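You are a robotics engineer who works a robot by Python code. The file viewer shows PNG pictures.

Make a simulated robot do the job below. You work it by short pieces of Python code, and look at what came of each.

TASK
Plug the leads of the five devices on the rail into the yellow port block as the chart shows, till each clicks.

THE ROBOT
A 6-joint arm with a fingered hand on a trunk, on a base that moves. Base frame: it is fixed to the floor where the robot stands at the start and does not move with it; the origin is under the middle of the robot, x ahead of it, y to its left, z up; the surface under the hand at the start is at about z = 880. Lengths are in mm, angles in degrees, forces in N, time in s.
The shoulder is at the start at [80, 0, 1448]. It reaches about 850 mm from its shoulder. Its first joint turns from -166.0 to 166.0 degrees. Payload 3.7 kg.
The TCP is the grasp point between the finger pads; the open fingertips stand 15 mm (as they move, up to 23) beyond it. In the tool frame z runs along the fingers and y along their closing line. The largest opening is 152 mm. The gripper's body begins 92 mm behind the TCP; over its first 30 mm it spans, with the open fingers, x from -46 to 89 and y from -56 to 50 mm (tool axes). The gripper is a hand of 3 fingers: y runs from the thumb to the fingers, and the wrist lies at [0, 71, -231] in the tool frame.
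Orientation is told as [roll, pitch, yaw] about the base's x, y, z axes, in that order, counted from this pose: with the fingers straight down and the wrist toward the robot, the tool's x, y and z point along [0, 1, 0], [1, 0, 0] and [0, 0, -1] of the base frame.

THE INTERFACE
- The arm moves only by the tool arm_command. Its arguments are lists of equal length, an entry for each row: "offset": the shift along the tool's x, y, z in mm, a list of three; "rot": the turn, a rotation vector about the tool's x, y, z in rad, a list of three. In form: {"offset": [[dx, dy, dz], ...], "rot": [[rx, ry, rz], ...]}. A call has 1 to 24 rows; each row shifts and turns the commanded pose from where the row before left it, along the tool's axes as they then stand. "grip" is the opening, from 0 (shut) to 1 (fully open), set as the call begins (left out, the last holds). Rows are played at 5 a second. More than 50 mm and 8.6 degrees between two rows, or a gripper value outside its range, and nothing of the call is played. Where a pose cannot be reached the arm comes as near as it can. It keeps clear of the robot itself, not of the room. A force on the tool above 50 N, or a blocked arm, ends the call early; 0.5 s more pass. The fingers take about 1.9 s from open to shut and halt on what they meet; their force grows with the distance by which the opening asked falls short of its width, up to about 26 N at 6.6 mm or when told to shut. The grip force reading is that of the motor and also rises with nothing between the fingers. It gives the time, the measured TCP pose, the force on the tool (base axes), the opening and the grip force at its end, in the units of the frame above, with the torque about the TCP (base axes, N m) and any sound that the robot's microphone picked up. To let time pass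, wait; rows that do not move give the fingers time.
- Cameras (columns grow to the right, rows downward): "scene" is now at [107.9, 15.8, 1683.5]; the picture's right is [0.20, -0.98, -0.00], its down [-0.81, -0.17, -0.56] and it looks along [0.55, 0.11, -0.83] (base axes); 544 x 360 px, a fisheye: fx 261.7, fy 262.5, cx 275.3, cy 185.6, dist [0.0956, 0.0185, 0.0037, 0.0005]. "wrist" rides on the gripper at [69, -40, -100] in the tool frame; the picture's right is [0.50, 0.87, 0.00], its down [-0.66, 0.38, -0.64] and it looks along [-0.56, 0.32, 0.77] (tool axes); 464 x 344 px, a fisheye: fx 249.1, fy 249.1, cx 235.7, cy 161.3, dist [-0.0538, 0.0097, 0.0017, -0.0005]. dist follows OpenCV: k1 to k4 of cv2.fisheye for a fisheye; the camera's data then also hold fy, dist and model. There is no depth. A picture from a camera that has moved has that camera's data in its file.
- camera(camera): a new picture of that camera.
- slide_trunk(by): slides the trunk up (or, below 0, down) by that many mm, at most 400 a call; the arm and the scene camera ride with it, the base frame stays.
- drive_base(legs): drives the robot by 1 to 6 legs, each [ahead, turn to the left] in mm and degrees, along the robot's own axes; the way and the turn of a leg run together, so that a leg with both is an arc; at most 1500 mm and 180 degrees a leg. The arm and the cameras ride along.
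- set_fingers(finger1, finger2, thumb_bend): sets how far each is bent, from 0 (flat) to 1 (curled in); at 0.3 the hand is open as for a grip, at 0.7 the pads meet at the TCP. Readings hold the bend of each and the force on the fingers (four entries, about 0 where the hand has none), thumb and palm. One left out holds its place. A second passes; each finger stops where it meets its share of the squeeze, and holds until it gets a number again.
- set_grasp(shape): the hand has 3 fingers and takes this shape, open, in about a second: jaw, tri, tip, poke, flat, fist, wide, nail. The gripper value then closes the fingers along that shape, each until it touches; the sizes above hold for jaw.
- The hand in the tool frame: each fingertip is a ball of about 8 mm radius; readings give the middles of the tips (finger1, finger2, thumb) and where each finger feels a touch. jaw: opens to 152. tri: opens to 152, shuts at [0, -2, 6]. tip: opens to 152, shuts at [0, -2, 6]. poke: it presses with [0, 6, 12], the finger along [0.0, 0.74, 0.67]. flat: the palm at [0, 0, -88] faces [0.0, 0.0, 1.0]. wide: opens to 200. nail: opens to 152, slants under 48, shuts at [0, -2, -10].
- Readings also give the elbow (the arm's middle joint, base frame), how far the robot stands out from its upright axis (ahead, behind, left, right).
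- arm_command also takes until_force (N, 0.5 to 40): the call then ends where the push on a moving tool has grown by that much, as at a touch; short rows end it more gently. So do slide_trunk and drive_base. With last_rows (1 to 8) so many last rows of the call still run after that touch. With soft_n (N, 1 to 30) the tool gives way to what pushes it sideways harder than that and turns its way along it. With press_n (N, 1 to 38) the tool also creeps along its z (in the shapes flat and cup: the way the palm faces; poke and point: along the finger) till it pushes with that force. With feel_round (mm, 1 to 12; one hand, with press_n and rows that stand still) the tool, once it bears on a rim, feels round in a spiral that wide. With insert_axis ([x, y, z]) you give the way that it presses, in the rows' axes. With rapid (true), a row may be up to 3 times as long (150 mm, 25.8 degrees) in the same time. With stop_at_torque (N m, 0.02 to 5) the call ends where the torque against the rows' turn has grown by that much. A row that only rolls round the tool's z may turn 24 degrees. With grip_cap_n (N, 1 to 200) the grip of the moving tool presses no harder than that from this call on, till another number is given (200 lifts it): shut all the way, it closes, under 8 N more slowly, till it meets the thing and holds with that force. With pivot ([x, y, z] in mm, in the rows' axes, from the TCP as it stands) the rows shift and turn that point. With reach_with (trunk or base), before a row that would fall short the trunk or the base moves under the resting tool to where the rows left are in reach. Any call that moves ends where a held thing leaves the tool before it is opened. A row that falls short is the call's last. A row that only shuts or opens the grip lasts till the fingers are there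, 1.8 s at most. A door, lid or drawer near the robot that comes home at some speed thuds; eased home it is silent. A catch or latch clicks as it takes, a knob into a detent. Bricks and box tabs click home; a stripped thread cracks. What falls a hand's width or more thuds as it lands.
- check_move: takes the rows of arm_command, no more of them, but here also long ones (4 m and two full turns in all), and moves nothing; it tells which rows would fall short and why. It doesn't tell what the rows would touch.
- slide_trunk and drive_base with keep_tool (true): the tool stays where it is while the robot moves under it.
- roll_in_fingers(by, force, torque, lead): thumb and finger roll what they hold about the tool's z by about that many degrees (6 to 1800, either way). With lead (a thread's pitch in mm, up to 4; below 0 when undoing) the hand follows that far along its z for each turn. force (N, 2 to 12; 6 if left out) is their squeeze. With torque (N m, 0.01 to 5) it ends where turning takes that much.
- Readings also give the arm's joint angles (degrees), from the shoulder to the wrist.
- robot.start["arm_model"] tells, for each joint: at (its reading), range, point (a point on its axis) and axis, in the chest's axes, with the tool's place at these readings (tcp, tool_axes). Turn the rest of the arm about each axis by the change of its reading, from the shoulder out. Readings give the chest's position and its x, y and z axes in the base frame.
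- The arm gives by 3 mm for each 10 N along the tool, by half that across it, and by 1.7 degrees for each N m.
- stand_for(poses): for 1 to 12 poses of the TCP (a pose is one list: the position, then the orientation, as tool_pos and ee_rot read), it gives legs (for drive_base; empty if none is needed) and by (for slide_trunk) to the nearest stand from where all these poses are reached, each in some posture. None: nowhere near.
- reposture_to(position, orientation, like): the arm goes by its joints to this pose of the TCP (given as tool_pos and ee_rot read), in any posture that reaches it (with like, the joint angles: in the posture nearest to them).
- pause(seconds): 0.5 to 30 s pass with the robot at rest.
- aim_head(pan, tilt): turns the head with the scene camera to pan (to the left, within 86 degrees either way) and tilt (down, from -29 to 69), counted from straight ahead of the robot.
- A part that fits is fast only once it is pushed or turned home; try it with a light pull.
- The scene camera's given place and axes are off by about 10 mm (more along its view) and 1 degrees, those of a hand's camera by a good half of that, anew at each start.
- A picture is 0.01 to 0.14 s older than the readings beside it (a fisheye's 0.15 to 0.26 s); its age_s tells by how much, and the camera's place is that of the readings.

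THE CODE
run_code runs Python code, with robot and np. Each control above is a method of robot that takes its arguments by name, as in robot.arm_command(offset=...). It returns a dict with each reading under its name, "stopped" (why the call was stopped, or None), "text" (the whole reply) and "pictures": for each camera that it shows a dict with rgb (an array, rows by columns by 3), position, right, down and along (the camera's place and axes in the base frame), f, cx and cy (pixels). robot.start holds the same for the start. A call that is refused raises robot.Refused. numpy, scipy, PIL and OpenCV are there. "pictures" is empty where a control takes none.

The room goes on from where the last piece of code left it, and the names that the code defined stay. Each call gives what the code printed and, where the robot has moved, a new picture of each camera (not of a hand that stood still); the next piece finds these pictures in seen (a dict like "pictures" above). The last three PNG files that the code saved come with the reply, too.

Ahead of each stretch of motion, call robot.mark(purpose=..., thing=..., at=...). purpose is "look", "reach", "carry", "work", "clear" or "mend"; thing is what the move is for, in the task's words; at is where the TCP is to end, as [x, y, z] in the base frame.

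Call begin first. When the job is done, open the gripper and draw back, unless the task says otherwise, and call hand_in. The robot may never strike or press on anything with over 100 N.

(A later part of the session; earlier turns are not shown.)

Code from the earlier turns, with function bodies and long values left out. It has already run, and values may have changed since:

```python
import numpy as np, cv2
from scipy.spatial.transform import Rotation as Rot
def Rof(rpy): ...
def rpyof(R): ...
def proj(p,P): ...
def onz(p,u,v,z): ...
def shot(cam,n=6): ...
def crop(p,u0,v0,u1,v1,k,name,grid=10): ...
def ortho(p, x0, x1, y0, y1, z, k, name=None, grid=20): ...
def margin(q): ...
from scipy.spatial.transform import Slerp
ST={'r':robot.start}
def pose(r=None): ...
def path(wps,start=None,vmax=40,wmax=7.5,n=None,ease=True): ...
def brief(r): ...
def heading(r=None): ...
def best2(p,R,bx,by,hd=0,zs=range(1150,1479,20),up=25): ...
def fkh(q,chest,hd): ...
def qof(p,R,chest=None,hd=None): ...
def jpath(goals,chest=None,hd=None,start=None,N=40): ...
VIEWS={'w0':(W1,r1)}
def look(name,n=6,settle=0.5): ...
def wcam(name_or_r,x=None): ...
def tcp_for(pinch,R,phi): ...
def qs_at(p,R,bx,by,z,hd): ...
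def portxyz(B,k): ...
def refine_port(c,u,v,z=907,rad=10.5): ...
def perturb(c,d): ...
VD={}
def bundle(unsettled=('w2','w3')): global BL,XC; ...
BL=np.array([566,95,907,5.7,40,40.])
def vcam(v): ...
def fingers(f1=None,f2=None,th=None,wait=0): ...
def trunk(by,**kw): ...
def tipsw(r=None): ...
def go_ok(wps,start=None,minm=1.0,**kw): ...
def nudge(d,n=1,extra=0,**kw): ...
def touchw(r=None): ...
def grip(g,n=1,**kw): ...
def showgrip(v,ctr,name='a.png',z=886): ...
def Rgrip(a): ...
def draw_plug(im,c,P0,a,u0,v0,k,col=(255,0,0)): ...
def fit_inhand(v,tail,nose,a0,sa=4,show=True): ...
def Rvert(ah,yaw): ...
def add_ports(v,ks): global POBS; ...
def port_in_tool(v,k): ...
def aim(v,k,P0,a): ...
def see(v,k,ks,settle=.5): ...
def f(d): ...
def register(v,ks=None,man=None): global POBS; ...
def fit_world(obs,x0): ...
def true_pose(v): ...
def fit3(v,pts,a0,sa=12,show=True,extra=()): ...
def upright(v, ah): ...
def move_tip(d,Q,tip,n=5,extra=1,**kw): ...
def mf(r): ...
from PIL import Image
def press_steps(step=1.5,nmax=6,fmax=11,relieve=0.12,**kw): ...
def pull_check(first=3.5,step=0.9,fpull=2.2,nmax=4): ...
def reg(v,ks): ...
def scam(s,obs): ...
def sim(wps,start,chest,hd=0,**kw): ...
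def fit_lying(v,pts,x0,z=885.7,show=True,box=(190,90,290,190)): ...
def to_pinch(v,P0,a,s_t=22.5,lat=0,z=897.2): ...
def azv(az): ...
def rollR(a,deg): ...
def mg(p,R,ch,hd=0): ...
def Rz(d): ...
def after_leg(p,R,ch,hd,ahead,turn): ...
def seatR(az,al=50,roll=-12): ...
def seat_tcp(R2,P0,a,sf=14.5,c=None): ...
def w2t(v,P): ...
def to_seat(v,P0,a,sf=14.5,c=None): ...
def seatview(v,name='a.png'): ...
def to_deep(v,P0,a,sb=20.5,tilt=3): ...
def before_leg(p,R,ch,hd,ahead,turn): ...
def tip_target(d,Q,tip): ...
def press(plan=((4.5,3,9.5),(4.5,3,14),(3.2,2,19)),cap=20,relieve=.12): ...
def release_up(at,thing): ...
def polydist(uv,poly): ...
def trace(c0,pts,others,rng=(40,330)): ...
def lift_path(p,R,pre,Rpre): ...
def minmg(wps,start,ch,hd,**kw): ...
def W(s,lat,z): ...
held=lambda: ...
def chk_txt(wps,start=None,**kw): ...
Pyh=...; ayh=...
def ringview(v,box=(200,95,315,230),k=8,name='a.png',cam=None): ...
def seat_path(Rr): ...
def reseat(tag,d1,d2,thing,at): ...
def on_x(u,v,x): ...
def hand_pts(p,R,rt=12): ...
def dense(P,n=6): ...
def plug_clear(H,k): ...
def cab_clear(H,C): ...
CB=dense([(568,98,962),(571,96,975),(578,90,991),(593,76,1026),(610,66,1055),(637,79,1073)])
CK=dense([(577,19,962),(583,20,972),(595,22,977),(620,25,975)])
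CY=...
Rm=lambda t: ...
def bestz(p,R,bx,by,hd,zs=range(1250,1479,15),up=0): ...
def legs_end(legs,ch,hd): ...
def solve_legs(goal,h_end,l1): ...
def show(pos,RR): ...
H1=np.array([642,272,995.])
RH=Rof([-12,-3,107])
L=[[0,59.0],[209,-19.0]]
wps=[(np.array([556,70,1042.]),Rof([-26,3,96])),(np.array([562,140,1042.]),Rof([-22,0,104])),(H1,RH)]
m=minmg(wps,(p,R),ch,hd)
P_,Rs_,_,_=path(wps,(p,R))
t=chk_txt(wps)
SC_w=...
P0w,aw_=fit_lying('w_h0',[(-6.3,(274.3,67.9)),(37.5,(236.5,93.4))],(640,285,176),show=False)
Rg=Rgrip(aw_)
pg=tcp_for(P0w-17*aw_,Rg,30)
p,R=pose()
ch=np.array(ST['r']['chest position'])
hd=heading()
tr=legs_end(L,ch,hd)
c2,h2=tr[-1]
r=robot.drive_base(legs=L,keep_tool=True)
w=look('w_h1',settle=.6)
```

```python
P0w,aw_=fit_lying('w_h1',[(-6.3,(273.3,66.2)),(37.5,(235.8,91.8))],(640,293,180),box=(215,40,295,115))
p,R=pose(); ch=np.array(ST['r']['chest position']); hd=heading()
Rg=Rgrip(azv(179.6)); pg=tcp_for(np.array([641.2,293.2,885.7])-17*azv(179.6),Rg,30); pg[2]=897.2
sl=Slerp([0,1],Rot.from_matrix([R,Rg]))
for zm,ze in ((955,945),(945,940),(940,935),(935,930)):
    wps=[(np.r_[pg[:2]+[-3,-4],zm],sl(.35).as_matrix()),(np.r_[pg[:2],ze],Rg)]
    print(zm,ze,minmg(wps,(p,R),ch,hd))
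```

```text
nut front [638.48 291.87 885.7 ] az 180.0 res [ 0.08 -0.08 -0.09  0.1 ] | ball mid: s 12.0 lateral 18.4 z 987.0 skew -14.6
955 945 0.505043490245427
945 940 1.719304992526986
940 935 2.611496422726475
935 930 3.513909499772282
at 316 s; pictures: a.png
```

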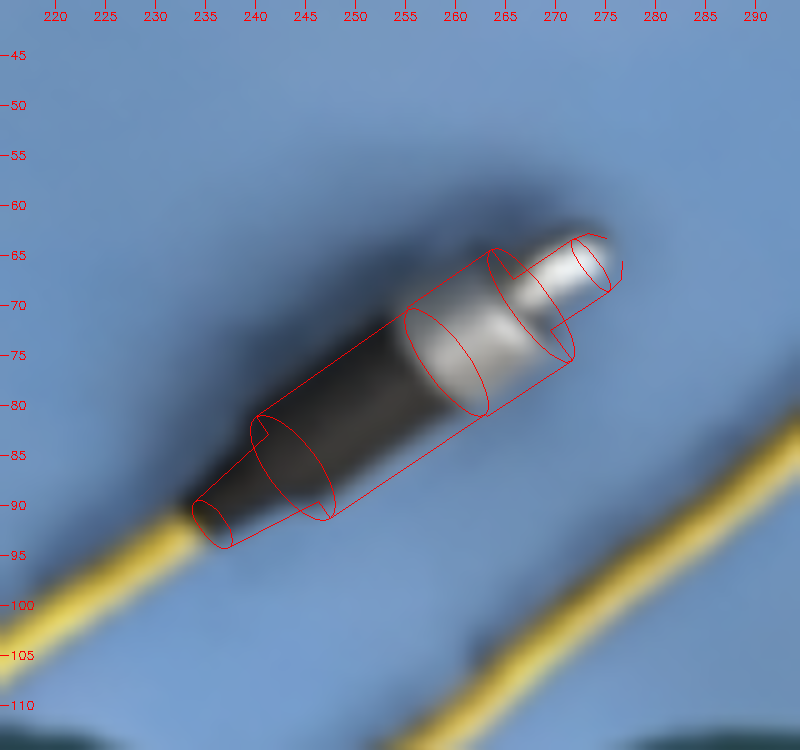

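```python
pg=tcp_for(np.array([639.5,292.4,885.7])-17*azv(179.8),Rg,30); pg[2]=897.2
wps=[(np.r_[pg[:2]+[-3,-4],943],sl(.35).as_matrix()),(np.r_[pg[:2],940],Rg)]
t=chk_txt(wps)
if 'every row is in reach' in t:
    r=go_ok(wps)
    r=trunk(-30)
    w=look('w_p0')
    crop(w,190,90,290,190,10,'a.png',5)
    Image.fromarray(cv2.resize(w['rgb'],None,fx=2.5,fy=2.5,interpolation=cv2.INTER_CUBIC)).save('b.png')
    c=wcam('w_p0'); print([proj(c,np.array([639.5,292.4,885.7])-s*azv(179.8)) for s in (-6.3,37.5)])
```

```text
every row is in reach
t 318.6 stop None pos [654.1, 293.6, 940.7] rpy [40.9, -17.4, 111.8] F [-0.1, 0.9, -0.1] T [-0.01, -0.02, -0.02]
   q [14.9, 38.9, 0.0, 40.1, -30.0, -108.7, -116.8] chest [252.9, 169.7, 1455.4] bend [0.65, 0.65, 0.65] ff [0.0, 0.0, 0.0, 0.1, 0.1, 0.0] tips [[15.7, 8.9, 6.2], [-16.3, 8.5, 5.6], [0.2, -17.3, 6.6]]
   extra {"joints allow a turn about the tool's z of": [10.0, -60.0]}
t 319.6 stop None pos [655.3, 293.6, 911.5] rpy [40.9, -17.4, 111.9] F [0.3, 0.2, 0.8] T [-0.03, -0.01, -0.01]
   q [14.9, 39.0, 0.0, 39.9, -30.0, -108.6, -116.7] chest [254.2, 169.7, 1424.9] bend [0.65, 0.65, 0.65] ff [0.1, 0.0, 0.0, 0.1, 0.0, 0.1] tips [[15.7, 8.9, 6.2], [-16.3, 8.5, 5.6], [0.2, -17.3, 6.6]]
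[array([245.74, 122.95]), array([198.24, 174.25])]
at 320 s; pictures: scene, wrist, a.png, b.png
```

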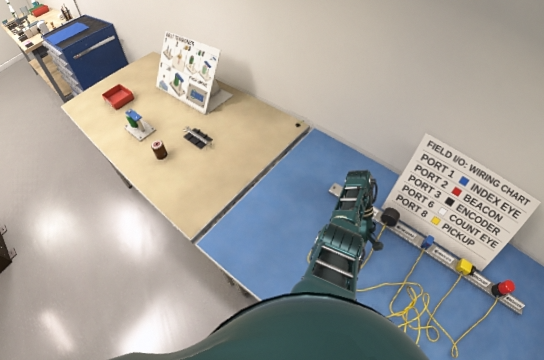

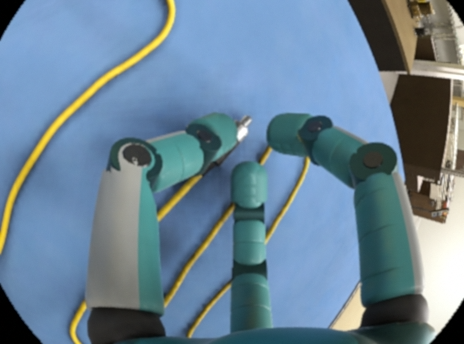

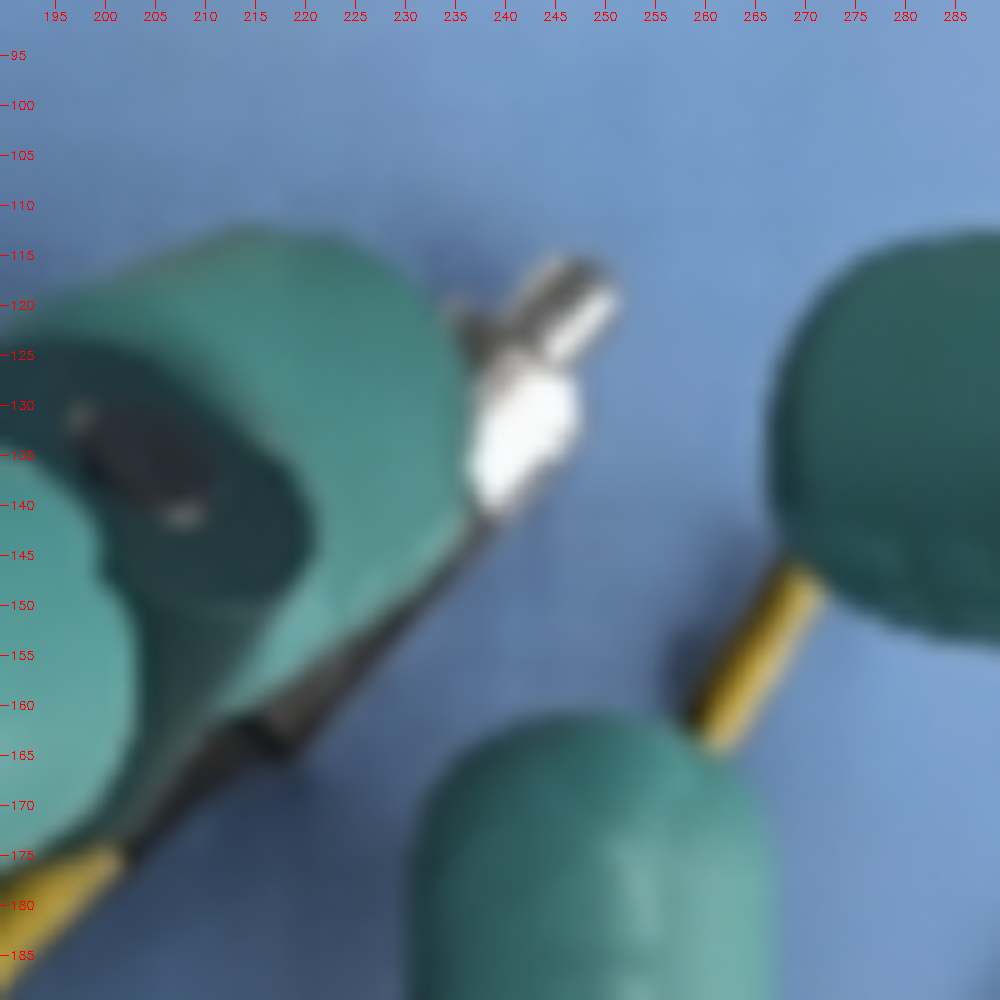

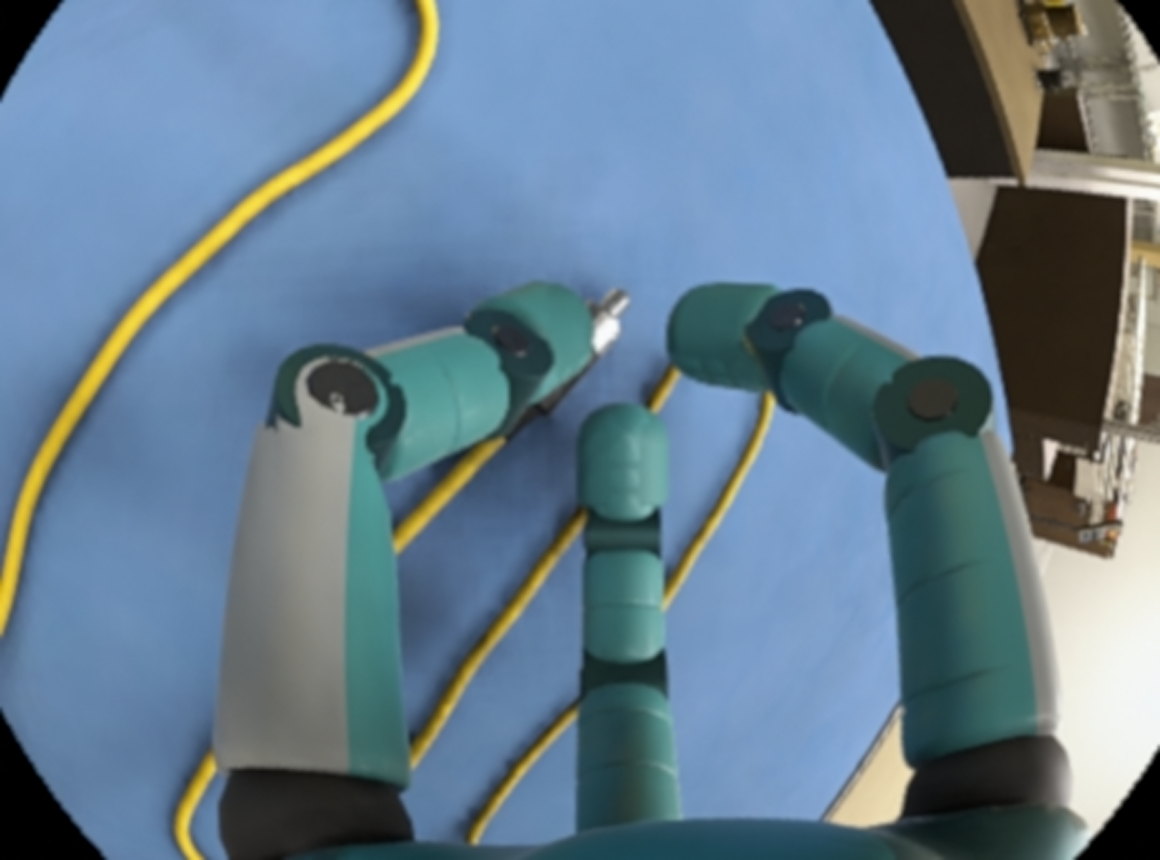

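```python
P0w,aw_=fit_lying('w_p0',[(-6.3,(246.9,119.2)),(37.5,(199.3,172.6))],(640,293,180))
d=to_pinch('w_p0',P0w,aw_,s_t=17,z=897.2); print(d)
c=wcam('w_p0'); print([np.round(onz(c,u,v,882),1) for u,v in ((270,148),(261,163),(231,207),(200,250))])
print(tipsw()+d)
```

```text
nut front [637.96 291.22 885.7 ] az 181.3 res [-0.75  0.53  0.54 -0.52] | ball mid: s 19.8 lateral -1.4 z 900.7 skew -4.8
[ -2.75  -1.51 -14.2 ]
[array([626.2, 322.2, 882. ]), array([638.8, 324.5, 882. ]), array([675.2, 328.9, 882. ]), array([710.7, 332.6, 882. ])]
[[635.23 292.38 905.2 ]
 [655.9  306.88 885.52]
 [654.02 276.35 887.39]]
at 320 s; pictures: a.png
```

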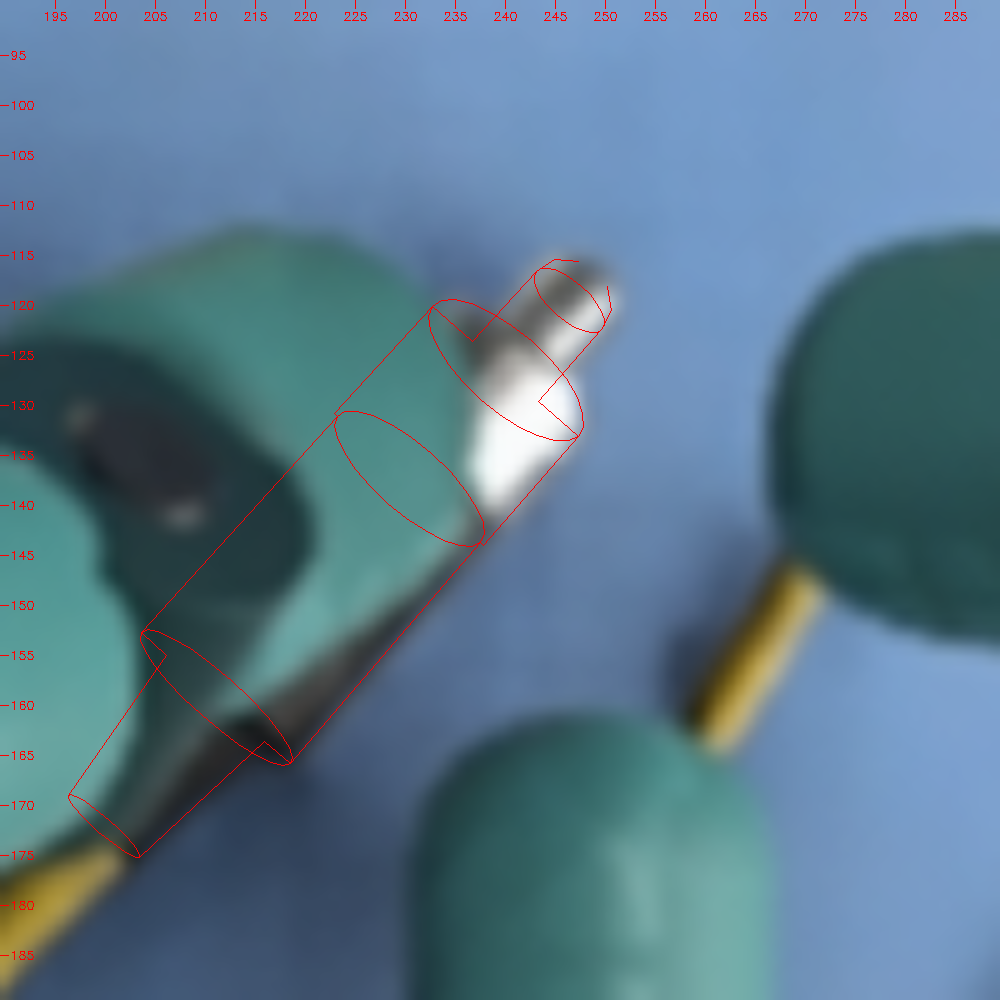

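```python
p,R=pose()
rows=[[-2.0,-1.1,-4.0],[-.6,-.3,-5.0],[0,0,-3.2],[0,0,-1.6]]
r=robot.arm_command(offset=[(R.T@np.array(x)).tolist() for x in rows],rot=[[0,0,0]]*4); ST['r']=r; brief(r)
w=look('w_p1',n=3,settle=0); crop(w,190,90,290,190,10,'a.png',5)
```

```text
t 321.3 stop None pos [650.8, 292.1, 900.1] rpy [41.0, -17.4, 111.9] F [-2.7, 0.2, 8.5] T [0.01, 0.03, 0.0]
   q [14.9, 39.7, 0.0, 35.8, -29.5, -105.7, -115.1] chest [253.2, 168.8, 1426.5] bend [0.65, 0.66, 0.65] ff [0.1, 4.5, 0.1, 0.1, 4.0, 0.1] tips [[15.7, 8.9, 6.2], [-14.2, 9.8, 6.0], [-0.2, -16.7, 5.8]]
   extra {'touch': [None, [-22.0, 7.1, 12.1], [-4.8, -18.9, 16.4]], "joints allow a turn about the tool's z of": [0.0, -60.0]}
at 321 s; pictures: scene, wrist, a.png
```

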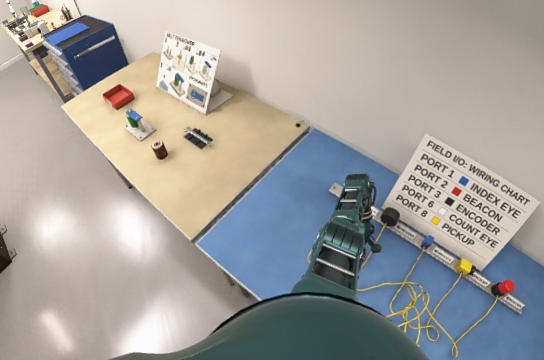

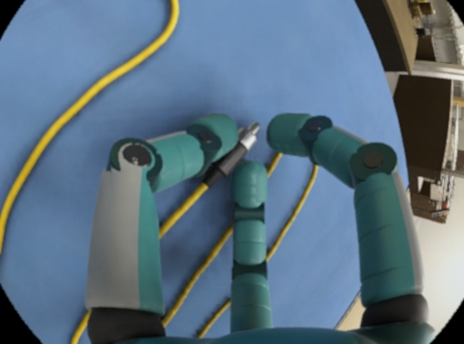

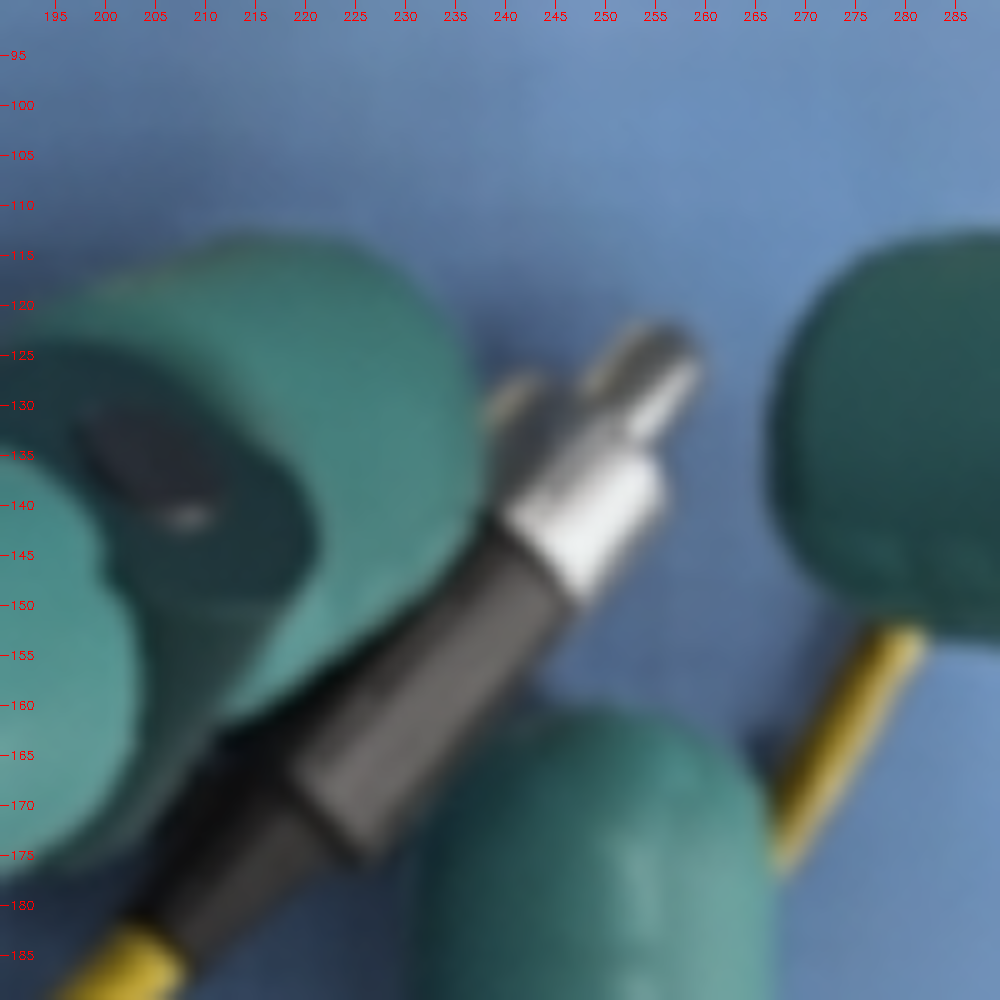

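```python
P0w,aw_=fit_lying('w_p1',[(-6.3,(255.0,125.9)),(37.5,(205.6,183.6))],(640,293,180))
print(tipsw())
```

```text
nut front [637.43 290.88 885.7 ] az 181.6 res [-0.41  0.28  0.28 -0.28] | ball mid: s 15.1 lateral -0.9 z 890.3 skew -0.0
[[633.49 292.48 908.13]
 [652.06 307.15 889.82]
 [652.85 277.2  890.8 ]]
at 321 s; pictures: a.png
```

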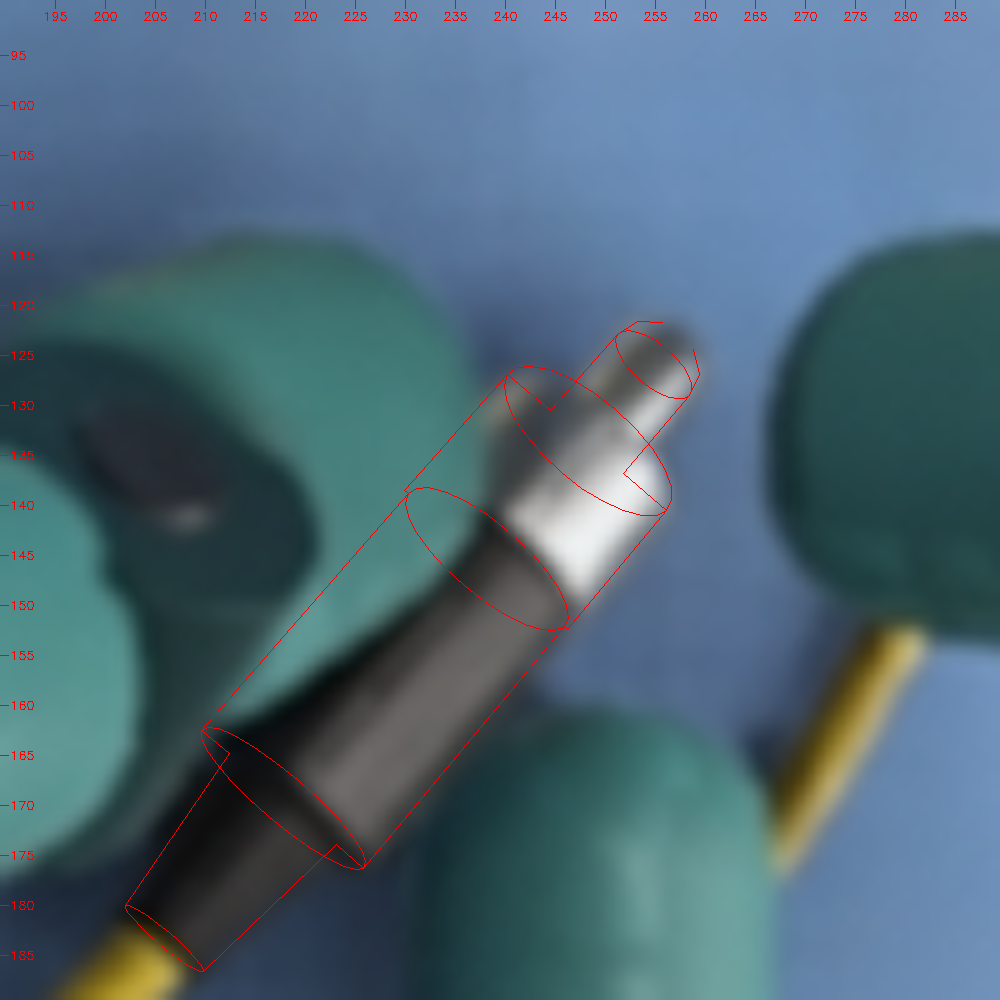

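```python
p,R=pose()
rows=[[1.4,-.5,-.3],[.7,-.2,-.3]]+[[0,0,0]]*4
r=robot.arm_command(offset=[(R.T@np.array(x,float)).tolist() for x in rows],rot=[[0,0,0]]*6,grip=5/152,grip_cap_n=8); ST['r']=r; brief(r); print(r['opening'],r['finger_force'])
w=look('w_p2',n=3,settle=0); crop(w,200,95,300,195,10,'a.png',5)
```

```text
t 322.6 stop None pos [654.1, 291.7, 898.0] rpy [41.0, -17.4, 111.9] F [-0.3, -0.7, 5.5] T [-0.02, 0.01, -0.04]
   q [15.0, 40.7, 0.0, 33.4, -29.4, -104.5, -114.4] chest [253.7, 169.1, 1426.4] bend [0.73, 0.68, 0.66] ff [1.8, 8.4, 0.0, 0.0, 8.9, 0.0] tips [[4.6, 1.8, 0.7], [-11.0, 6.3, 4.9], [0.2, -12.4, 5.2]]
   extra {'mean force': [-1.05, 0.29, 6.28], 'touch': [[1.5, 0.8, 9.9], [-9.9, 1.2, 7.1], [-4.3, -10.2, 8.1]], "joints allow a turn about the tool's z of": [0.0, -60.0]}
12.2 8.2
at 323 s; pictures: scene, wrist, a.png
```

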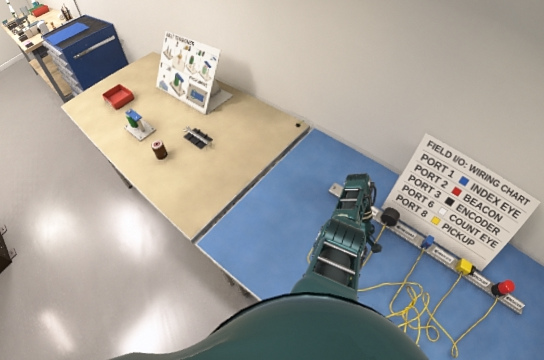

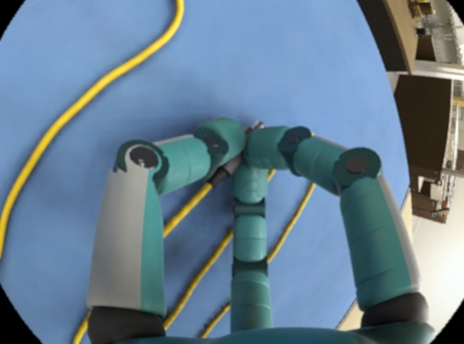

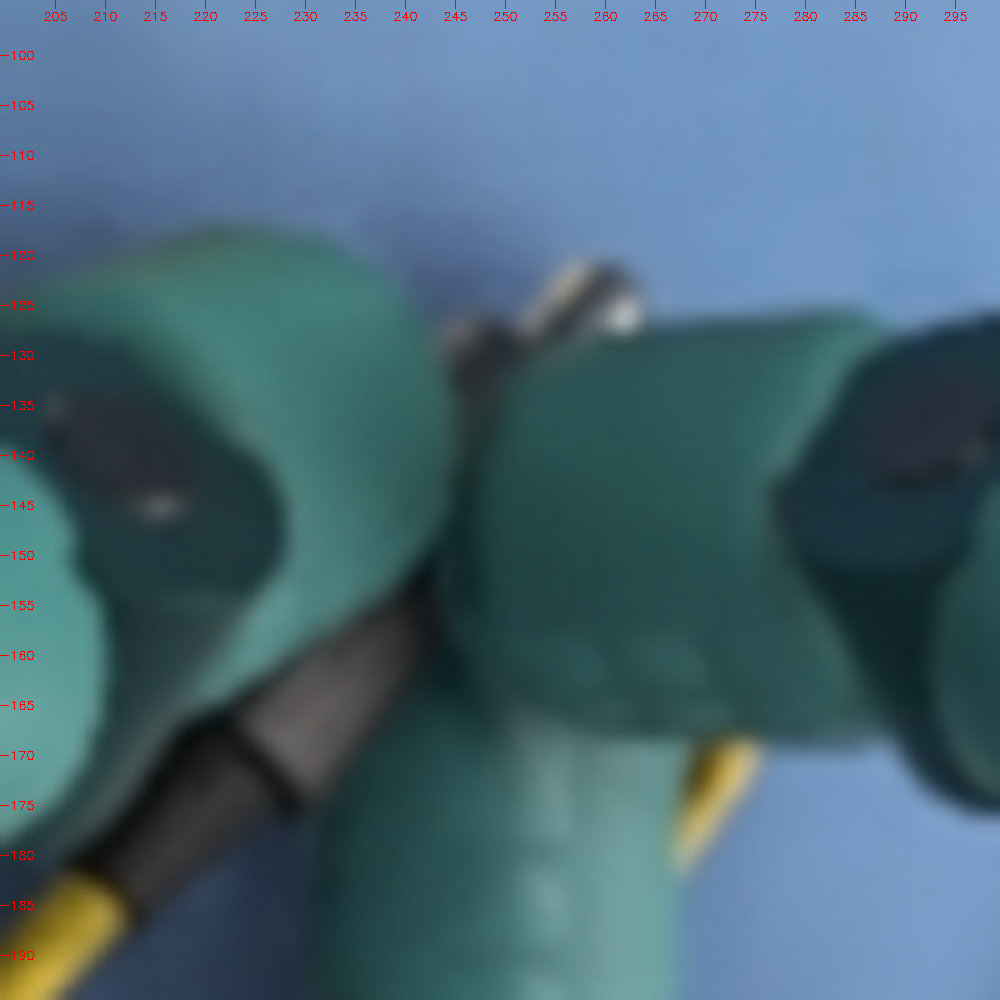

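```python
R2=seatR(221,50,5)
CLc=None
robot.mark(purpose='carry',thing="count eye plug to the block's corner for a firmer grip",at=[594.0,132.0,922.0])
p,R=pose()
rows=[[0.1,0,.9],[0.1,0,1.1],[.2,0,1.4],[.4,0,2.0],[.6,0,3.0],[.8,0,4.5]]
r=robot.arm_command(offset=[(R.T@np.array(x,float)).tolist() for x in rows],rot=[[0,0,0]]*len(rows)); ST['r']=r; brief(r); print(r['opening'],r['finger_force'])
w=look('w_l0',n=3,settle=0); crop(w,200,95,300,195,10,'a.png',5)
```

```text
t 324.3 stop None pos [656.0, 291.0, 909.5] rpy [40.9, -17.4, 111.8] F [0.2, -0.4, -0.6] T [0.0, -0.01, 0.0]
   q [15.2, 39.2, 0.0, 39.4, -30.1, -108.1, -116.7] chest [254.4, 168.8, 1426.5] bend [0.7, 0.68, 0.66] ff [0.1, 2.7, 0.1, 0.0, 2.7, 0.1] tips [[8.0, 4.6, 3.8], [-10.7, 7.2, 5.4], [0.4, -14.3, 6.1]]
   extra {'touch': [None, [-10.1, -0.1, 7.4], [-3.9, -8.6, 8.1]], "joints allow a turn about the tool's z of": [10.0, -60.0]}
12.9 3.5
at 324 s; pictures: scene, wrist, a.png
```

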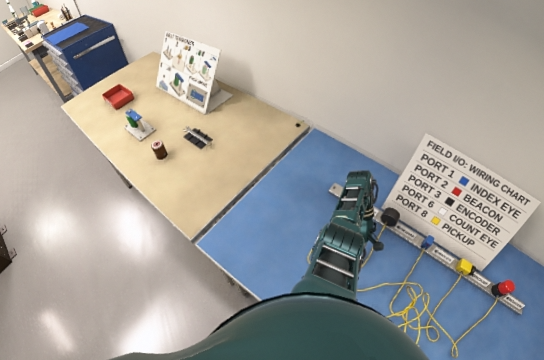

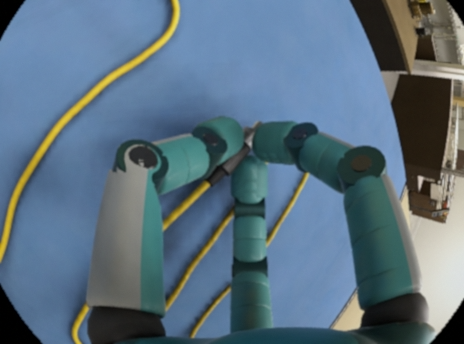

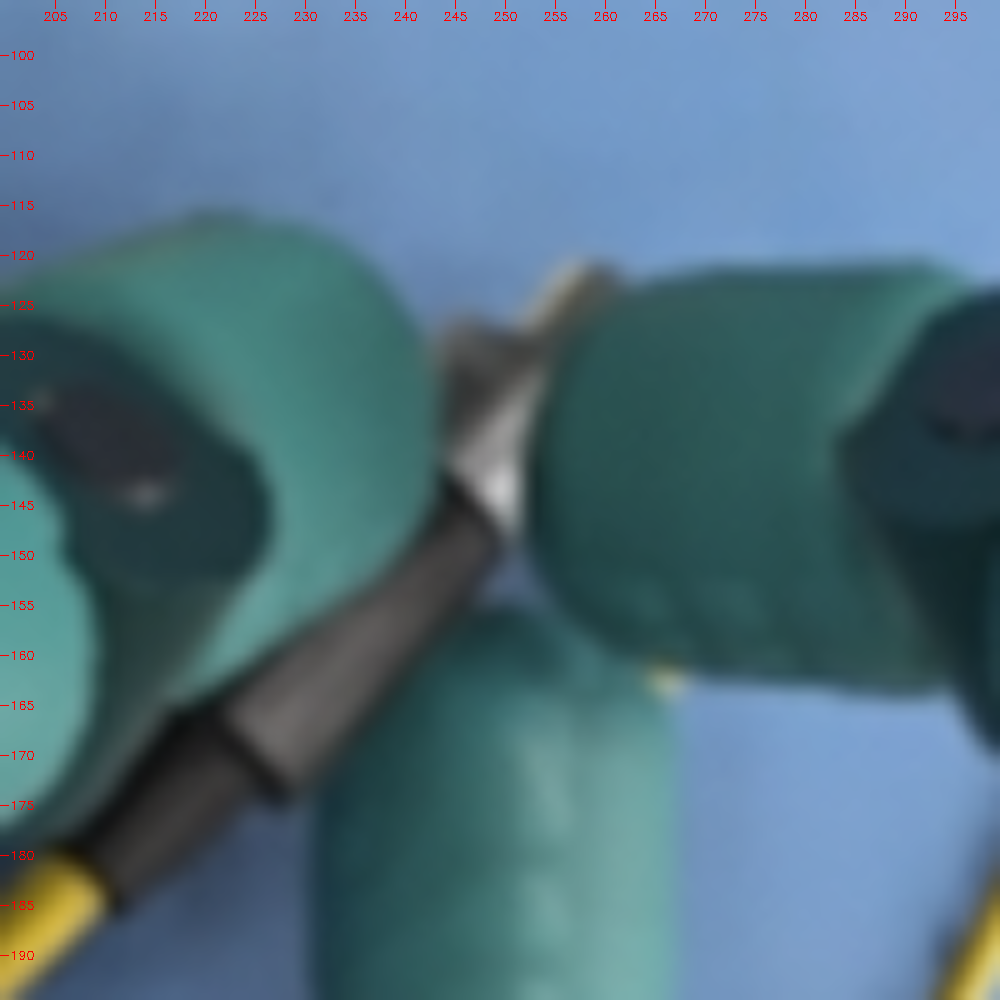

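```python
a0=pose()[1].T@azv(181.5)
Pwh,awh=fit_inhand('w_l0',(207.6,182.7),(258.2,125.0),a0)
print('alpha',np.degrees(np.arcsin(awh[2])),'world',pose()[1]@awh)
register('r_up',ks=[5,6])
ims=[]
for v in ('r_top','r_up'):
    c=vcam(v); ims.append(ortho(c,545,605,85,145,910.2,10,None,grid=10))
Image.fromarray(np.hstack(ims)).save('b.png')
```

```text
nut front [ 1.92  0.22 18.75] axis [0.67 0.33 0.66] dev [0.71 2.7 ] res [ 0.19 -0.24 -0.26  0.19 -0.16 -0.15  0.24  0.18  0.67] pinch at 14.782799474961543 tip [ 8.    3.23 24.67]
alpha 41.12935287550522 world [-1.   -0.04  0.05]
r_up 5 [356.47  39.29] [0.98 1.9 ] 7.78
r_up 6 [314.4    8.71] [0.29 0.03] 8.19
r_up VD [ 0.43 -0.13 -1.82 -0.08  0.    0.04] res [-0.2 -0.8  0.2  0.7]
at 324 s; pictures: a.png, b.png
```

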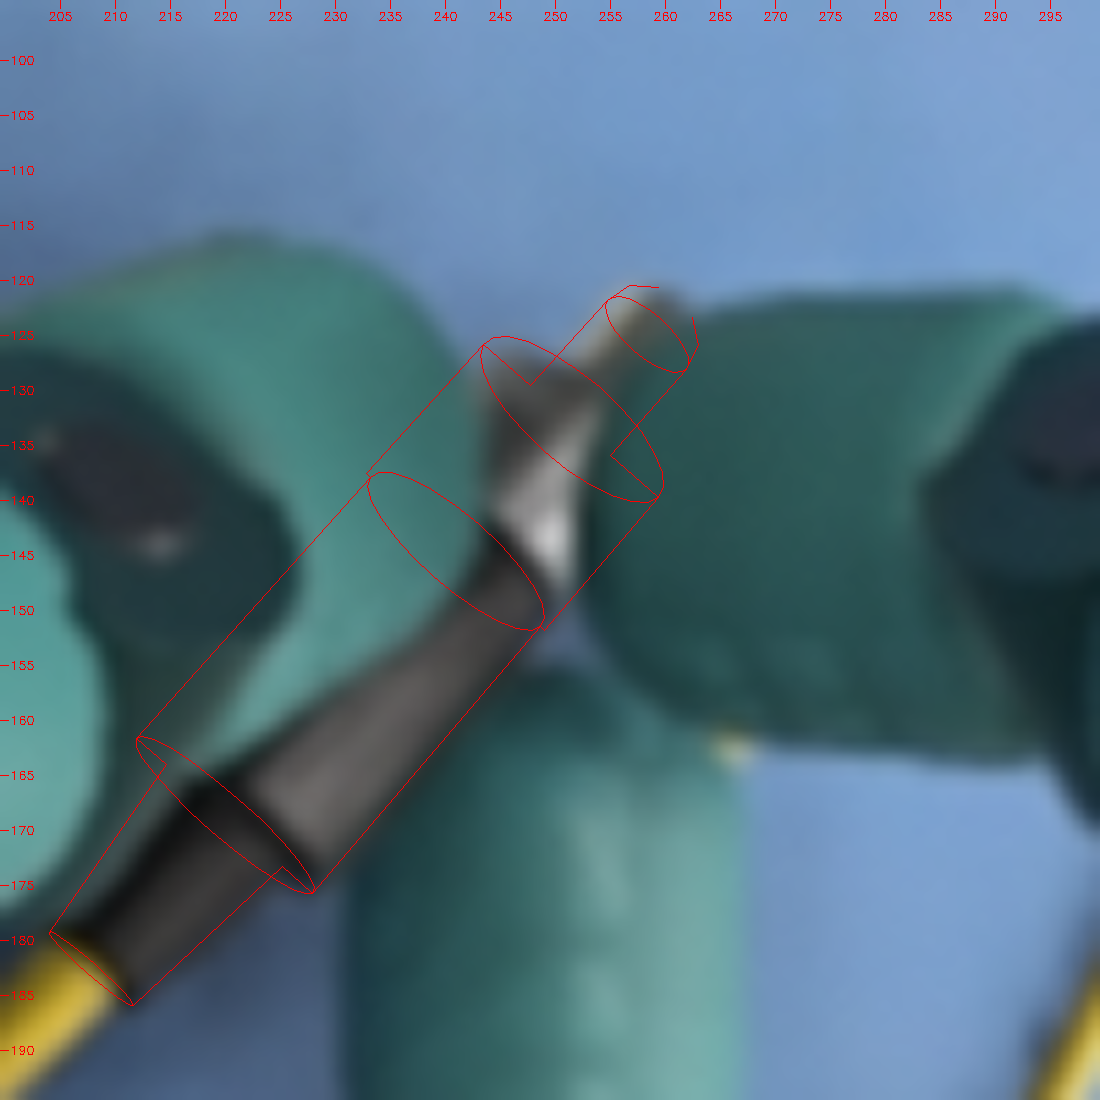

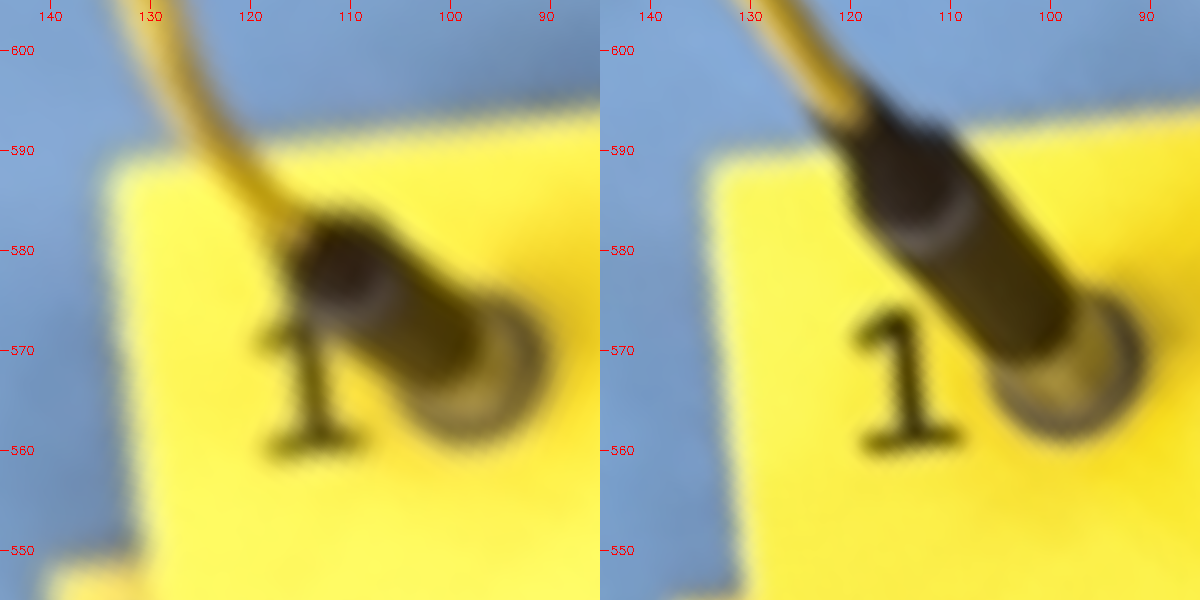

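```python
ks=list(VIEWS.keys()); print(ks[-45:])
i0=ks.index('r_top')
for k in ks[i0-12:i0]:
    r=VIEWS[k][1]; print(k,r['time_s'],r['tool_pos'],r['ee_rot'],'F',r['wrist_force'],'op',r['opening'],'ff',r['finger forces'],'VD',np.round(VD[k],1) if k in VD else None)
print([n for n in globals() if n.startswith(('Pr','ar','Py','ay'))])
```

```text
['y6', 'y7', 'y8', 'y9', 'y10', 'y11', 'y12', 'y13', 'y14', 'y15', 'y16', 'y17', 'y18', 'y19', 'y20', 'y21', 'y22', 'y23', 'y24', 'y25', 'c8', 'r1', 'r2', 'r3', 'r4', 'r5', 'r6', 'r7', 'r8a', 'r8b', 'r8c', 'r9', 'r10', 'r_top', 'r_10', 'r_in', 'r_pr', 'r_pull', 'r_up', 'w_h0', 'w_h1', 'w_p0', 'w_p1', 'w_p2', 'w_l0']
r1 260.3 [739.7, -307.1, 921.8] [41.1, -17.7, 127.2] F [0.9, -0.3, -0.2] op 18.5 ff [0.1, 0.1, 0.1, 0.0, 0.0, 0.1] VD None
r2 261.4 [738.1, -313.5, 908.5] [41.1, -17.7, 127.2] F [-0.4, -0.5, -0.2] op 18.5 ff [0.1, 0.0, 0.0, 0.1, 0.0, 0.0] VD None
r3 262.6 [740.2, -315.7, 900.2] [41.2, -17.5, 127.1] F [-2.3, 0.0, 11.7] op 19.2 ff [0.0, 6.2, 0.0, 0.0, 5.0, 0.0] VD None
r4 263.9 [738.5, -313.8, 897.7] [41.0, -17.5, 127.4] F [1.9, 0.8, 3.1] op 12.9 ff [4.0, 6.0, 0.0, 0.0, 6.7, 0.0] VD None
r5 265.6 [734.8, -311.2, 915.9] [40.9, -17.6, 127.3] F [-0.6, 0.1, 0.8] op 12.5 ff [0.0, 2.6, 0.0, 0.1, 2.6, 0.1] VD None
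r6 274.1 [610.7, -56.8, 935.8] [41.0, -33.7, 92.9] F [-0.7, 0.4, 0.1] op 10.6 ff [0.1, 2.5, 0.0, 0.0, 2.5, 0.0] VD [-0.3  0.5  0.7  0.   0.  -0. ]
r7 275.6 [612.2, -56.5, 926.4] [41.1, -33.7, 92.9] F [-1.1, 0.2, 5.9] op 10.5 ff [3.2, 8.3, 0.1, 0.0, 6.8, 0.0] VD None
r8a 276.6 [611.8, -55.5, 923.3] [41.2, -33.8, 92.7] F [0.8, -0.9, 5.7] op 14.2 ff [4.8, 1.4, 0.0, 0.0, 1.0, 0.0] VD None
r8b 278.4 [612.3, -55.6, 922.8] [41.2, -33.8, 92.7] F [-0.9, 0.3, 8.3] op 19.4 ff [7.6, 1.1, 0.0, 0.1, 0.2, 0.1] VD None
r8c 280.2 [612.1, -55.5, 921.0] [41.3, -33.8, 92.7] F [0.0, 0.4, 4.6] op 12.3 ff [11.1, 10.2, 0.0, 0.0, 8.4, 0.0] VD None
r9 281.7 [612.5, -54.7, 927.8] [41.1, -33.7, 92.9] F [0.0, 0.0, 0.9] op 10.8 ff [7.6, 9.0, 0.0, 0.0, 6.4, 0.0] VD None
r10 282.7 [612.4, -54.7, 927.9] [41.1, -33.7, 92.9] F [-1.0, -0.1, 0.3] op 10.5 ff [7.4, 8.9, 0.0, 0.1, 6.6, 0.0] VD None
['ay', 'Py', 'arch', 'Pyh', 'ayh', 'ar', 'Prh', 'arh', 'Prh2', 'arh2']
at 324 s; pictures: none, as the robot has not moved
```

```python
for k in ks[ks.index('y6'):ks.index('c8')]:
    r=VIEWS[k][1]; print(k,r['time_s'],r['tool_pos'],r['ee_rot'],'F',r['wrist_force'],'op',r['opening'],'ff',[r['finger forces'][i] for i in (0,1,4)],'VD',np.round(VD[k],1) if k in VD else None)
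print(Pyh,ayh)
def strip(keys,name,box=(195,95,295,200),k=3):
    ims=[]
    for v in keys:
        im=crop(VIEWS[v][0],*box,k,None,0); cv2.putText(im,v,(5,20),0,.7,(255,0,0),2); ims.append(im)
    while len(ims)%4: ims.append(np.zeros_like(ims[0]))
    Image.fromarray(np.vstack([np.hstack(ims[i:i+4]) for i in range(0,len(ims),4)])).save(name)
strip(['r5','r6','r7','r8a','r8b','r8c','r9','w_l0'],'a.png')
strip(['y%d'%i for i in range(10,22)],'b.png')
```

```text
y6 201.6 [704.5, -136.7, 918.5] [41.0, -17.7, 111.4] F [0.2, -0.1, 0.3] op 7.7 ff [0.0, 4.0, 3.9] VD None
y7 207.2 [616.4, -55.9, 937.4] [40.8, -33.8, 92.9] F [0.3, 0.5, -0.5] op 7.7 ff [0.1, 3.9, 3.9] VD [-0.1  0.3  0.7  0.   0.  -0. ]
y8 208.6 [611.3, -56.8, 928.9] [40.9, -33.8, 92.9] F [-0.3, -0.1, 3.0] op 7.9 ff [1.3, 6.6, 5.9] VD None
y9 210.6 [612.1, -57.3, 921.1] [40.9, -33.7, 92.9] F [0.2, -0.2, 0.0] op 17.8 ff [0.1, 0.1, 0.0] VD [ 0.5  0.1 -0.  -0.  -0.  -0. ]
y10 215.0 [650.2, -53.2, 916.2] [41.0, -17.7, 95.2] F [0.6, 0.2, 0.9] op 17.8 ff [0.0, 0.0, 0.1] VD None
y11 216.6 [637.6, -48.0, 900.2] [41.0, -17.7, 95.2] F [-0.9, -0.6, 3.6] op 17.9 ff [0.0, 1.6, 2.7] VD None
y12 218.2 [649.4, -54.3, 899.5] [41.3, -17.8, 95.0] F [-4.4, 1.2, 7.9] op 18.5 ff [0.0, 2.8, 4.8] VD None
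y13 220.3 [662.7, -56.8, 901.7] [41.2, -17.9, 95.0] F [-6.2, 1.8, 12.6] op 25.2 ff [0.0, 7.6, 4.9] VD None
y14 221.5 [666.6, -56.3, 898.3] [41.1, -17.4, 100.3] F [1.3, -0.2, 6.1] op 11.5 ff [3.5, 8.2, 8.6] VD None
y15 223.1 [661.8, -53.9, 911.9] [41.0, -17.4, 100.3] F [-0.4, -0.8, 0.1] op 10.9 ff [0.0, 3.7, 3.8] VD None
y16 229.3 [608.5, -55.3, 934.4] [41.0, -33.8, 92.5] F [0.4, 0.3, 0.0] op 10.3 ff [0.0, 3.0, 3.3] VD [-0.6  0.2  0.9  0.   0.   0. ]
y17 230.8 [605.6, -54.4, 927.2] [41.1, -34.0, 92.5] F [-0.1, -0.3, 4.5] op 9.9 ff [1.4, 8.7, 7.5] VD None
y18 231.9 [611.0, -55.5, 923.7] [41.1, -33.8, 92.5] F [-0.5, 0.2, 5.4] op 13.8 ff [4.8, 0.5, 0.3] VD None
y19 232.8 [611.2, -55.8, 921.4] [41.4, -33.9, 92.3] F [-1.6, -0.5, 8.1] op 18.2 ff [9.2, 0.2, 0.0] VD None
y20 234.9 [610.9, -55.3, 920.3] [41.4, -33.9, 92.3] F [-1.7, -0.5, 5.5] op 12.5 ff [13.5, 11.9, 10.8] VD None
y21 240.4 [539.8, -24.5, 973.4] [-22.3, 13.1, 131.6] F [0.3, 0.5, -0.2] op 12.8 ff [8.1, 8.3, 6.8] VD [-0.4 -0.   0.1  0.  -0.   0.1]
y22 242.4 [539.5, -27.1, 947.4] [-19.0, 12.8, 132.4] F [0.7, 0.2, 0.7] op 12.4 ff [7.9, 8.4, 6.8] VD [-0.4 -0.4 -0.3 -0.   0.   0. ]
y23 244.1 [538.1, -27.0, 941.2] [-18.9, 12.9, 132.6] F [-1.1, -0.1, 2.0] op 12.9 ff [12.3, 12.1, 11.1] VD None
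y24 247.0 [537.7, -27.4, 933.1] [-19.2, 13.0, 132.4] F [-1.9, -0.4, 11.1] op 13.0 ff [19.5, 18.2, 16.3] VD None
y25 248.6 [536.3, -27.5, 934.2] [-18.9, 12.7, 132.4] F [-0.2, -1.3, -4.6] op 12.3 ff [12.0, 13.6, 11.4] VD None
[ 5.07  5.32 22.27] [0.31 0.22 0.92]
at 324 s; pictures: a.png, b.png
```

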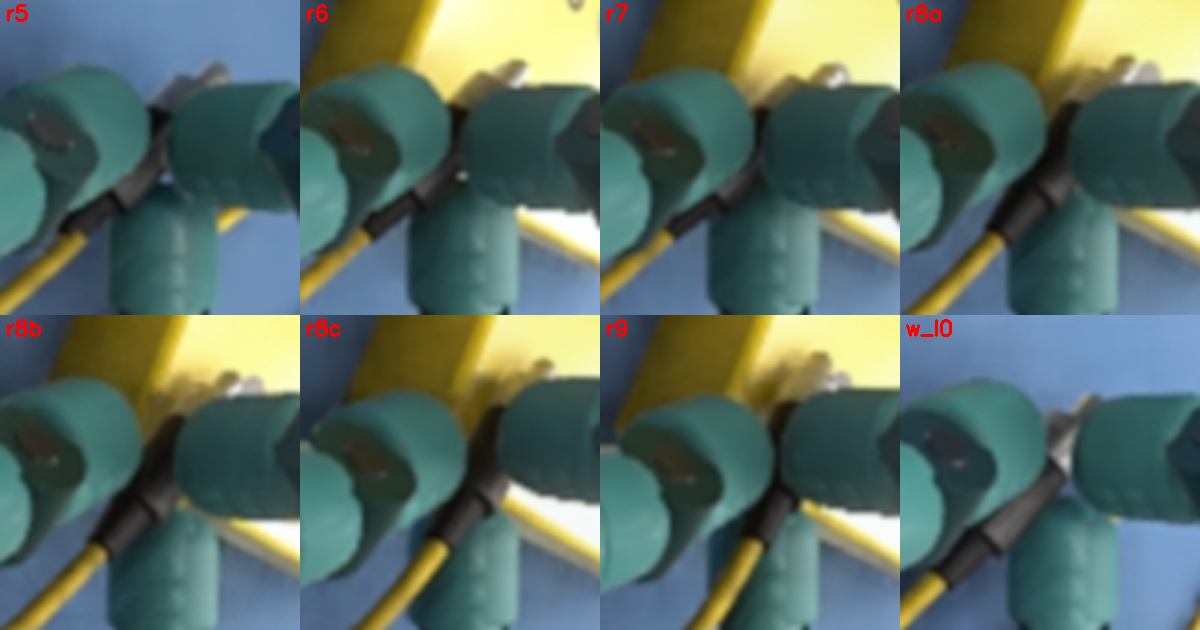

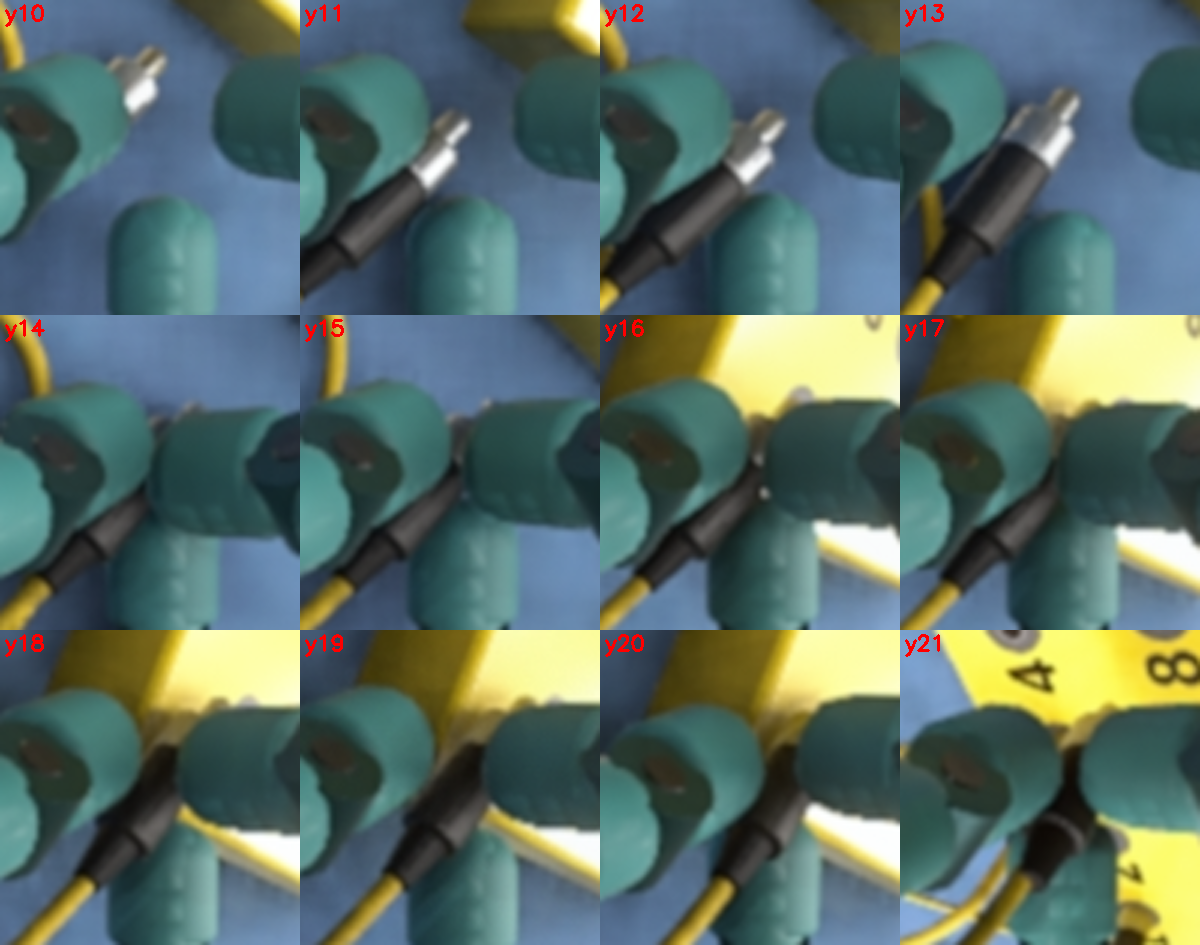

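```python
def overlay(s,box,k,name,Cs,dx=None):
    c=s if dx is None else perturb(s,dx)
    im=crop(s,*box,k,None,10)
    for C,col in zip(Cs,[(0,0,255),(0,0,0),(255,0,255),(255,0,0)]):
        for uv in proj(c,C)[::3]: cv2.circle(im,tuple(((uv-box[:2]+.5)*k).round().astype(int).tolist()),2,col,-1)
    Image.fromarray(im).save(name)
dS=scam(SC_w,[(portxyz(BL,5),(262.5,244)),(portxyz(BL,6),(275,243.7)),(portxyz(BL,7),(287.5,243.4)),(portxyz(BL,4),(298.3,231.2))])
overlay(SC_w,(220,165,350,260),9,'a.png',[CB,CK,CY],dS)
s=shot('scene'); SC_w2=s
crop(s,345,240,475,360,8,'b.png',10)
overlay(s,(345,240,475,360),8,'c.png',[CB,CK,CY])
```

```text
scene corr [ 3.91  0.59  5.03  0.02 -0.79 -0.38] [-0.   0.1 -0.1 -0.  -0.2 -0.2  0.3  0.1]
at 324 s; pictures: a.png, b.png, c.png
```

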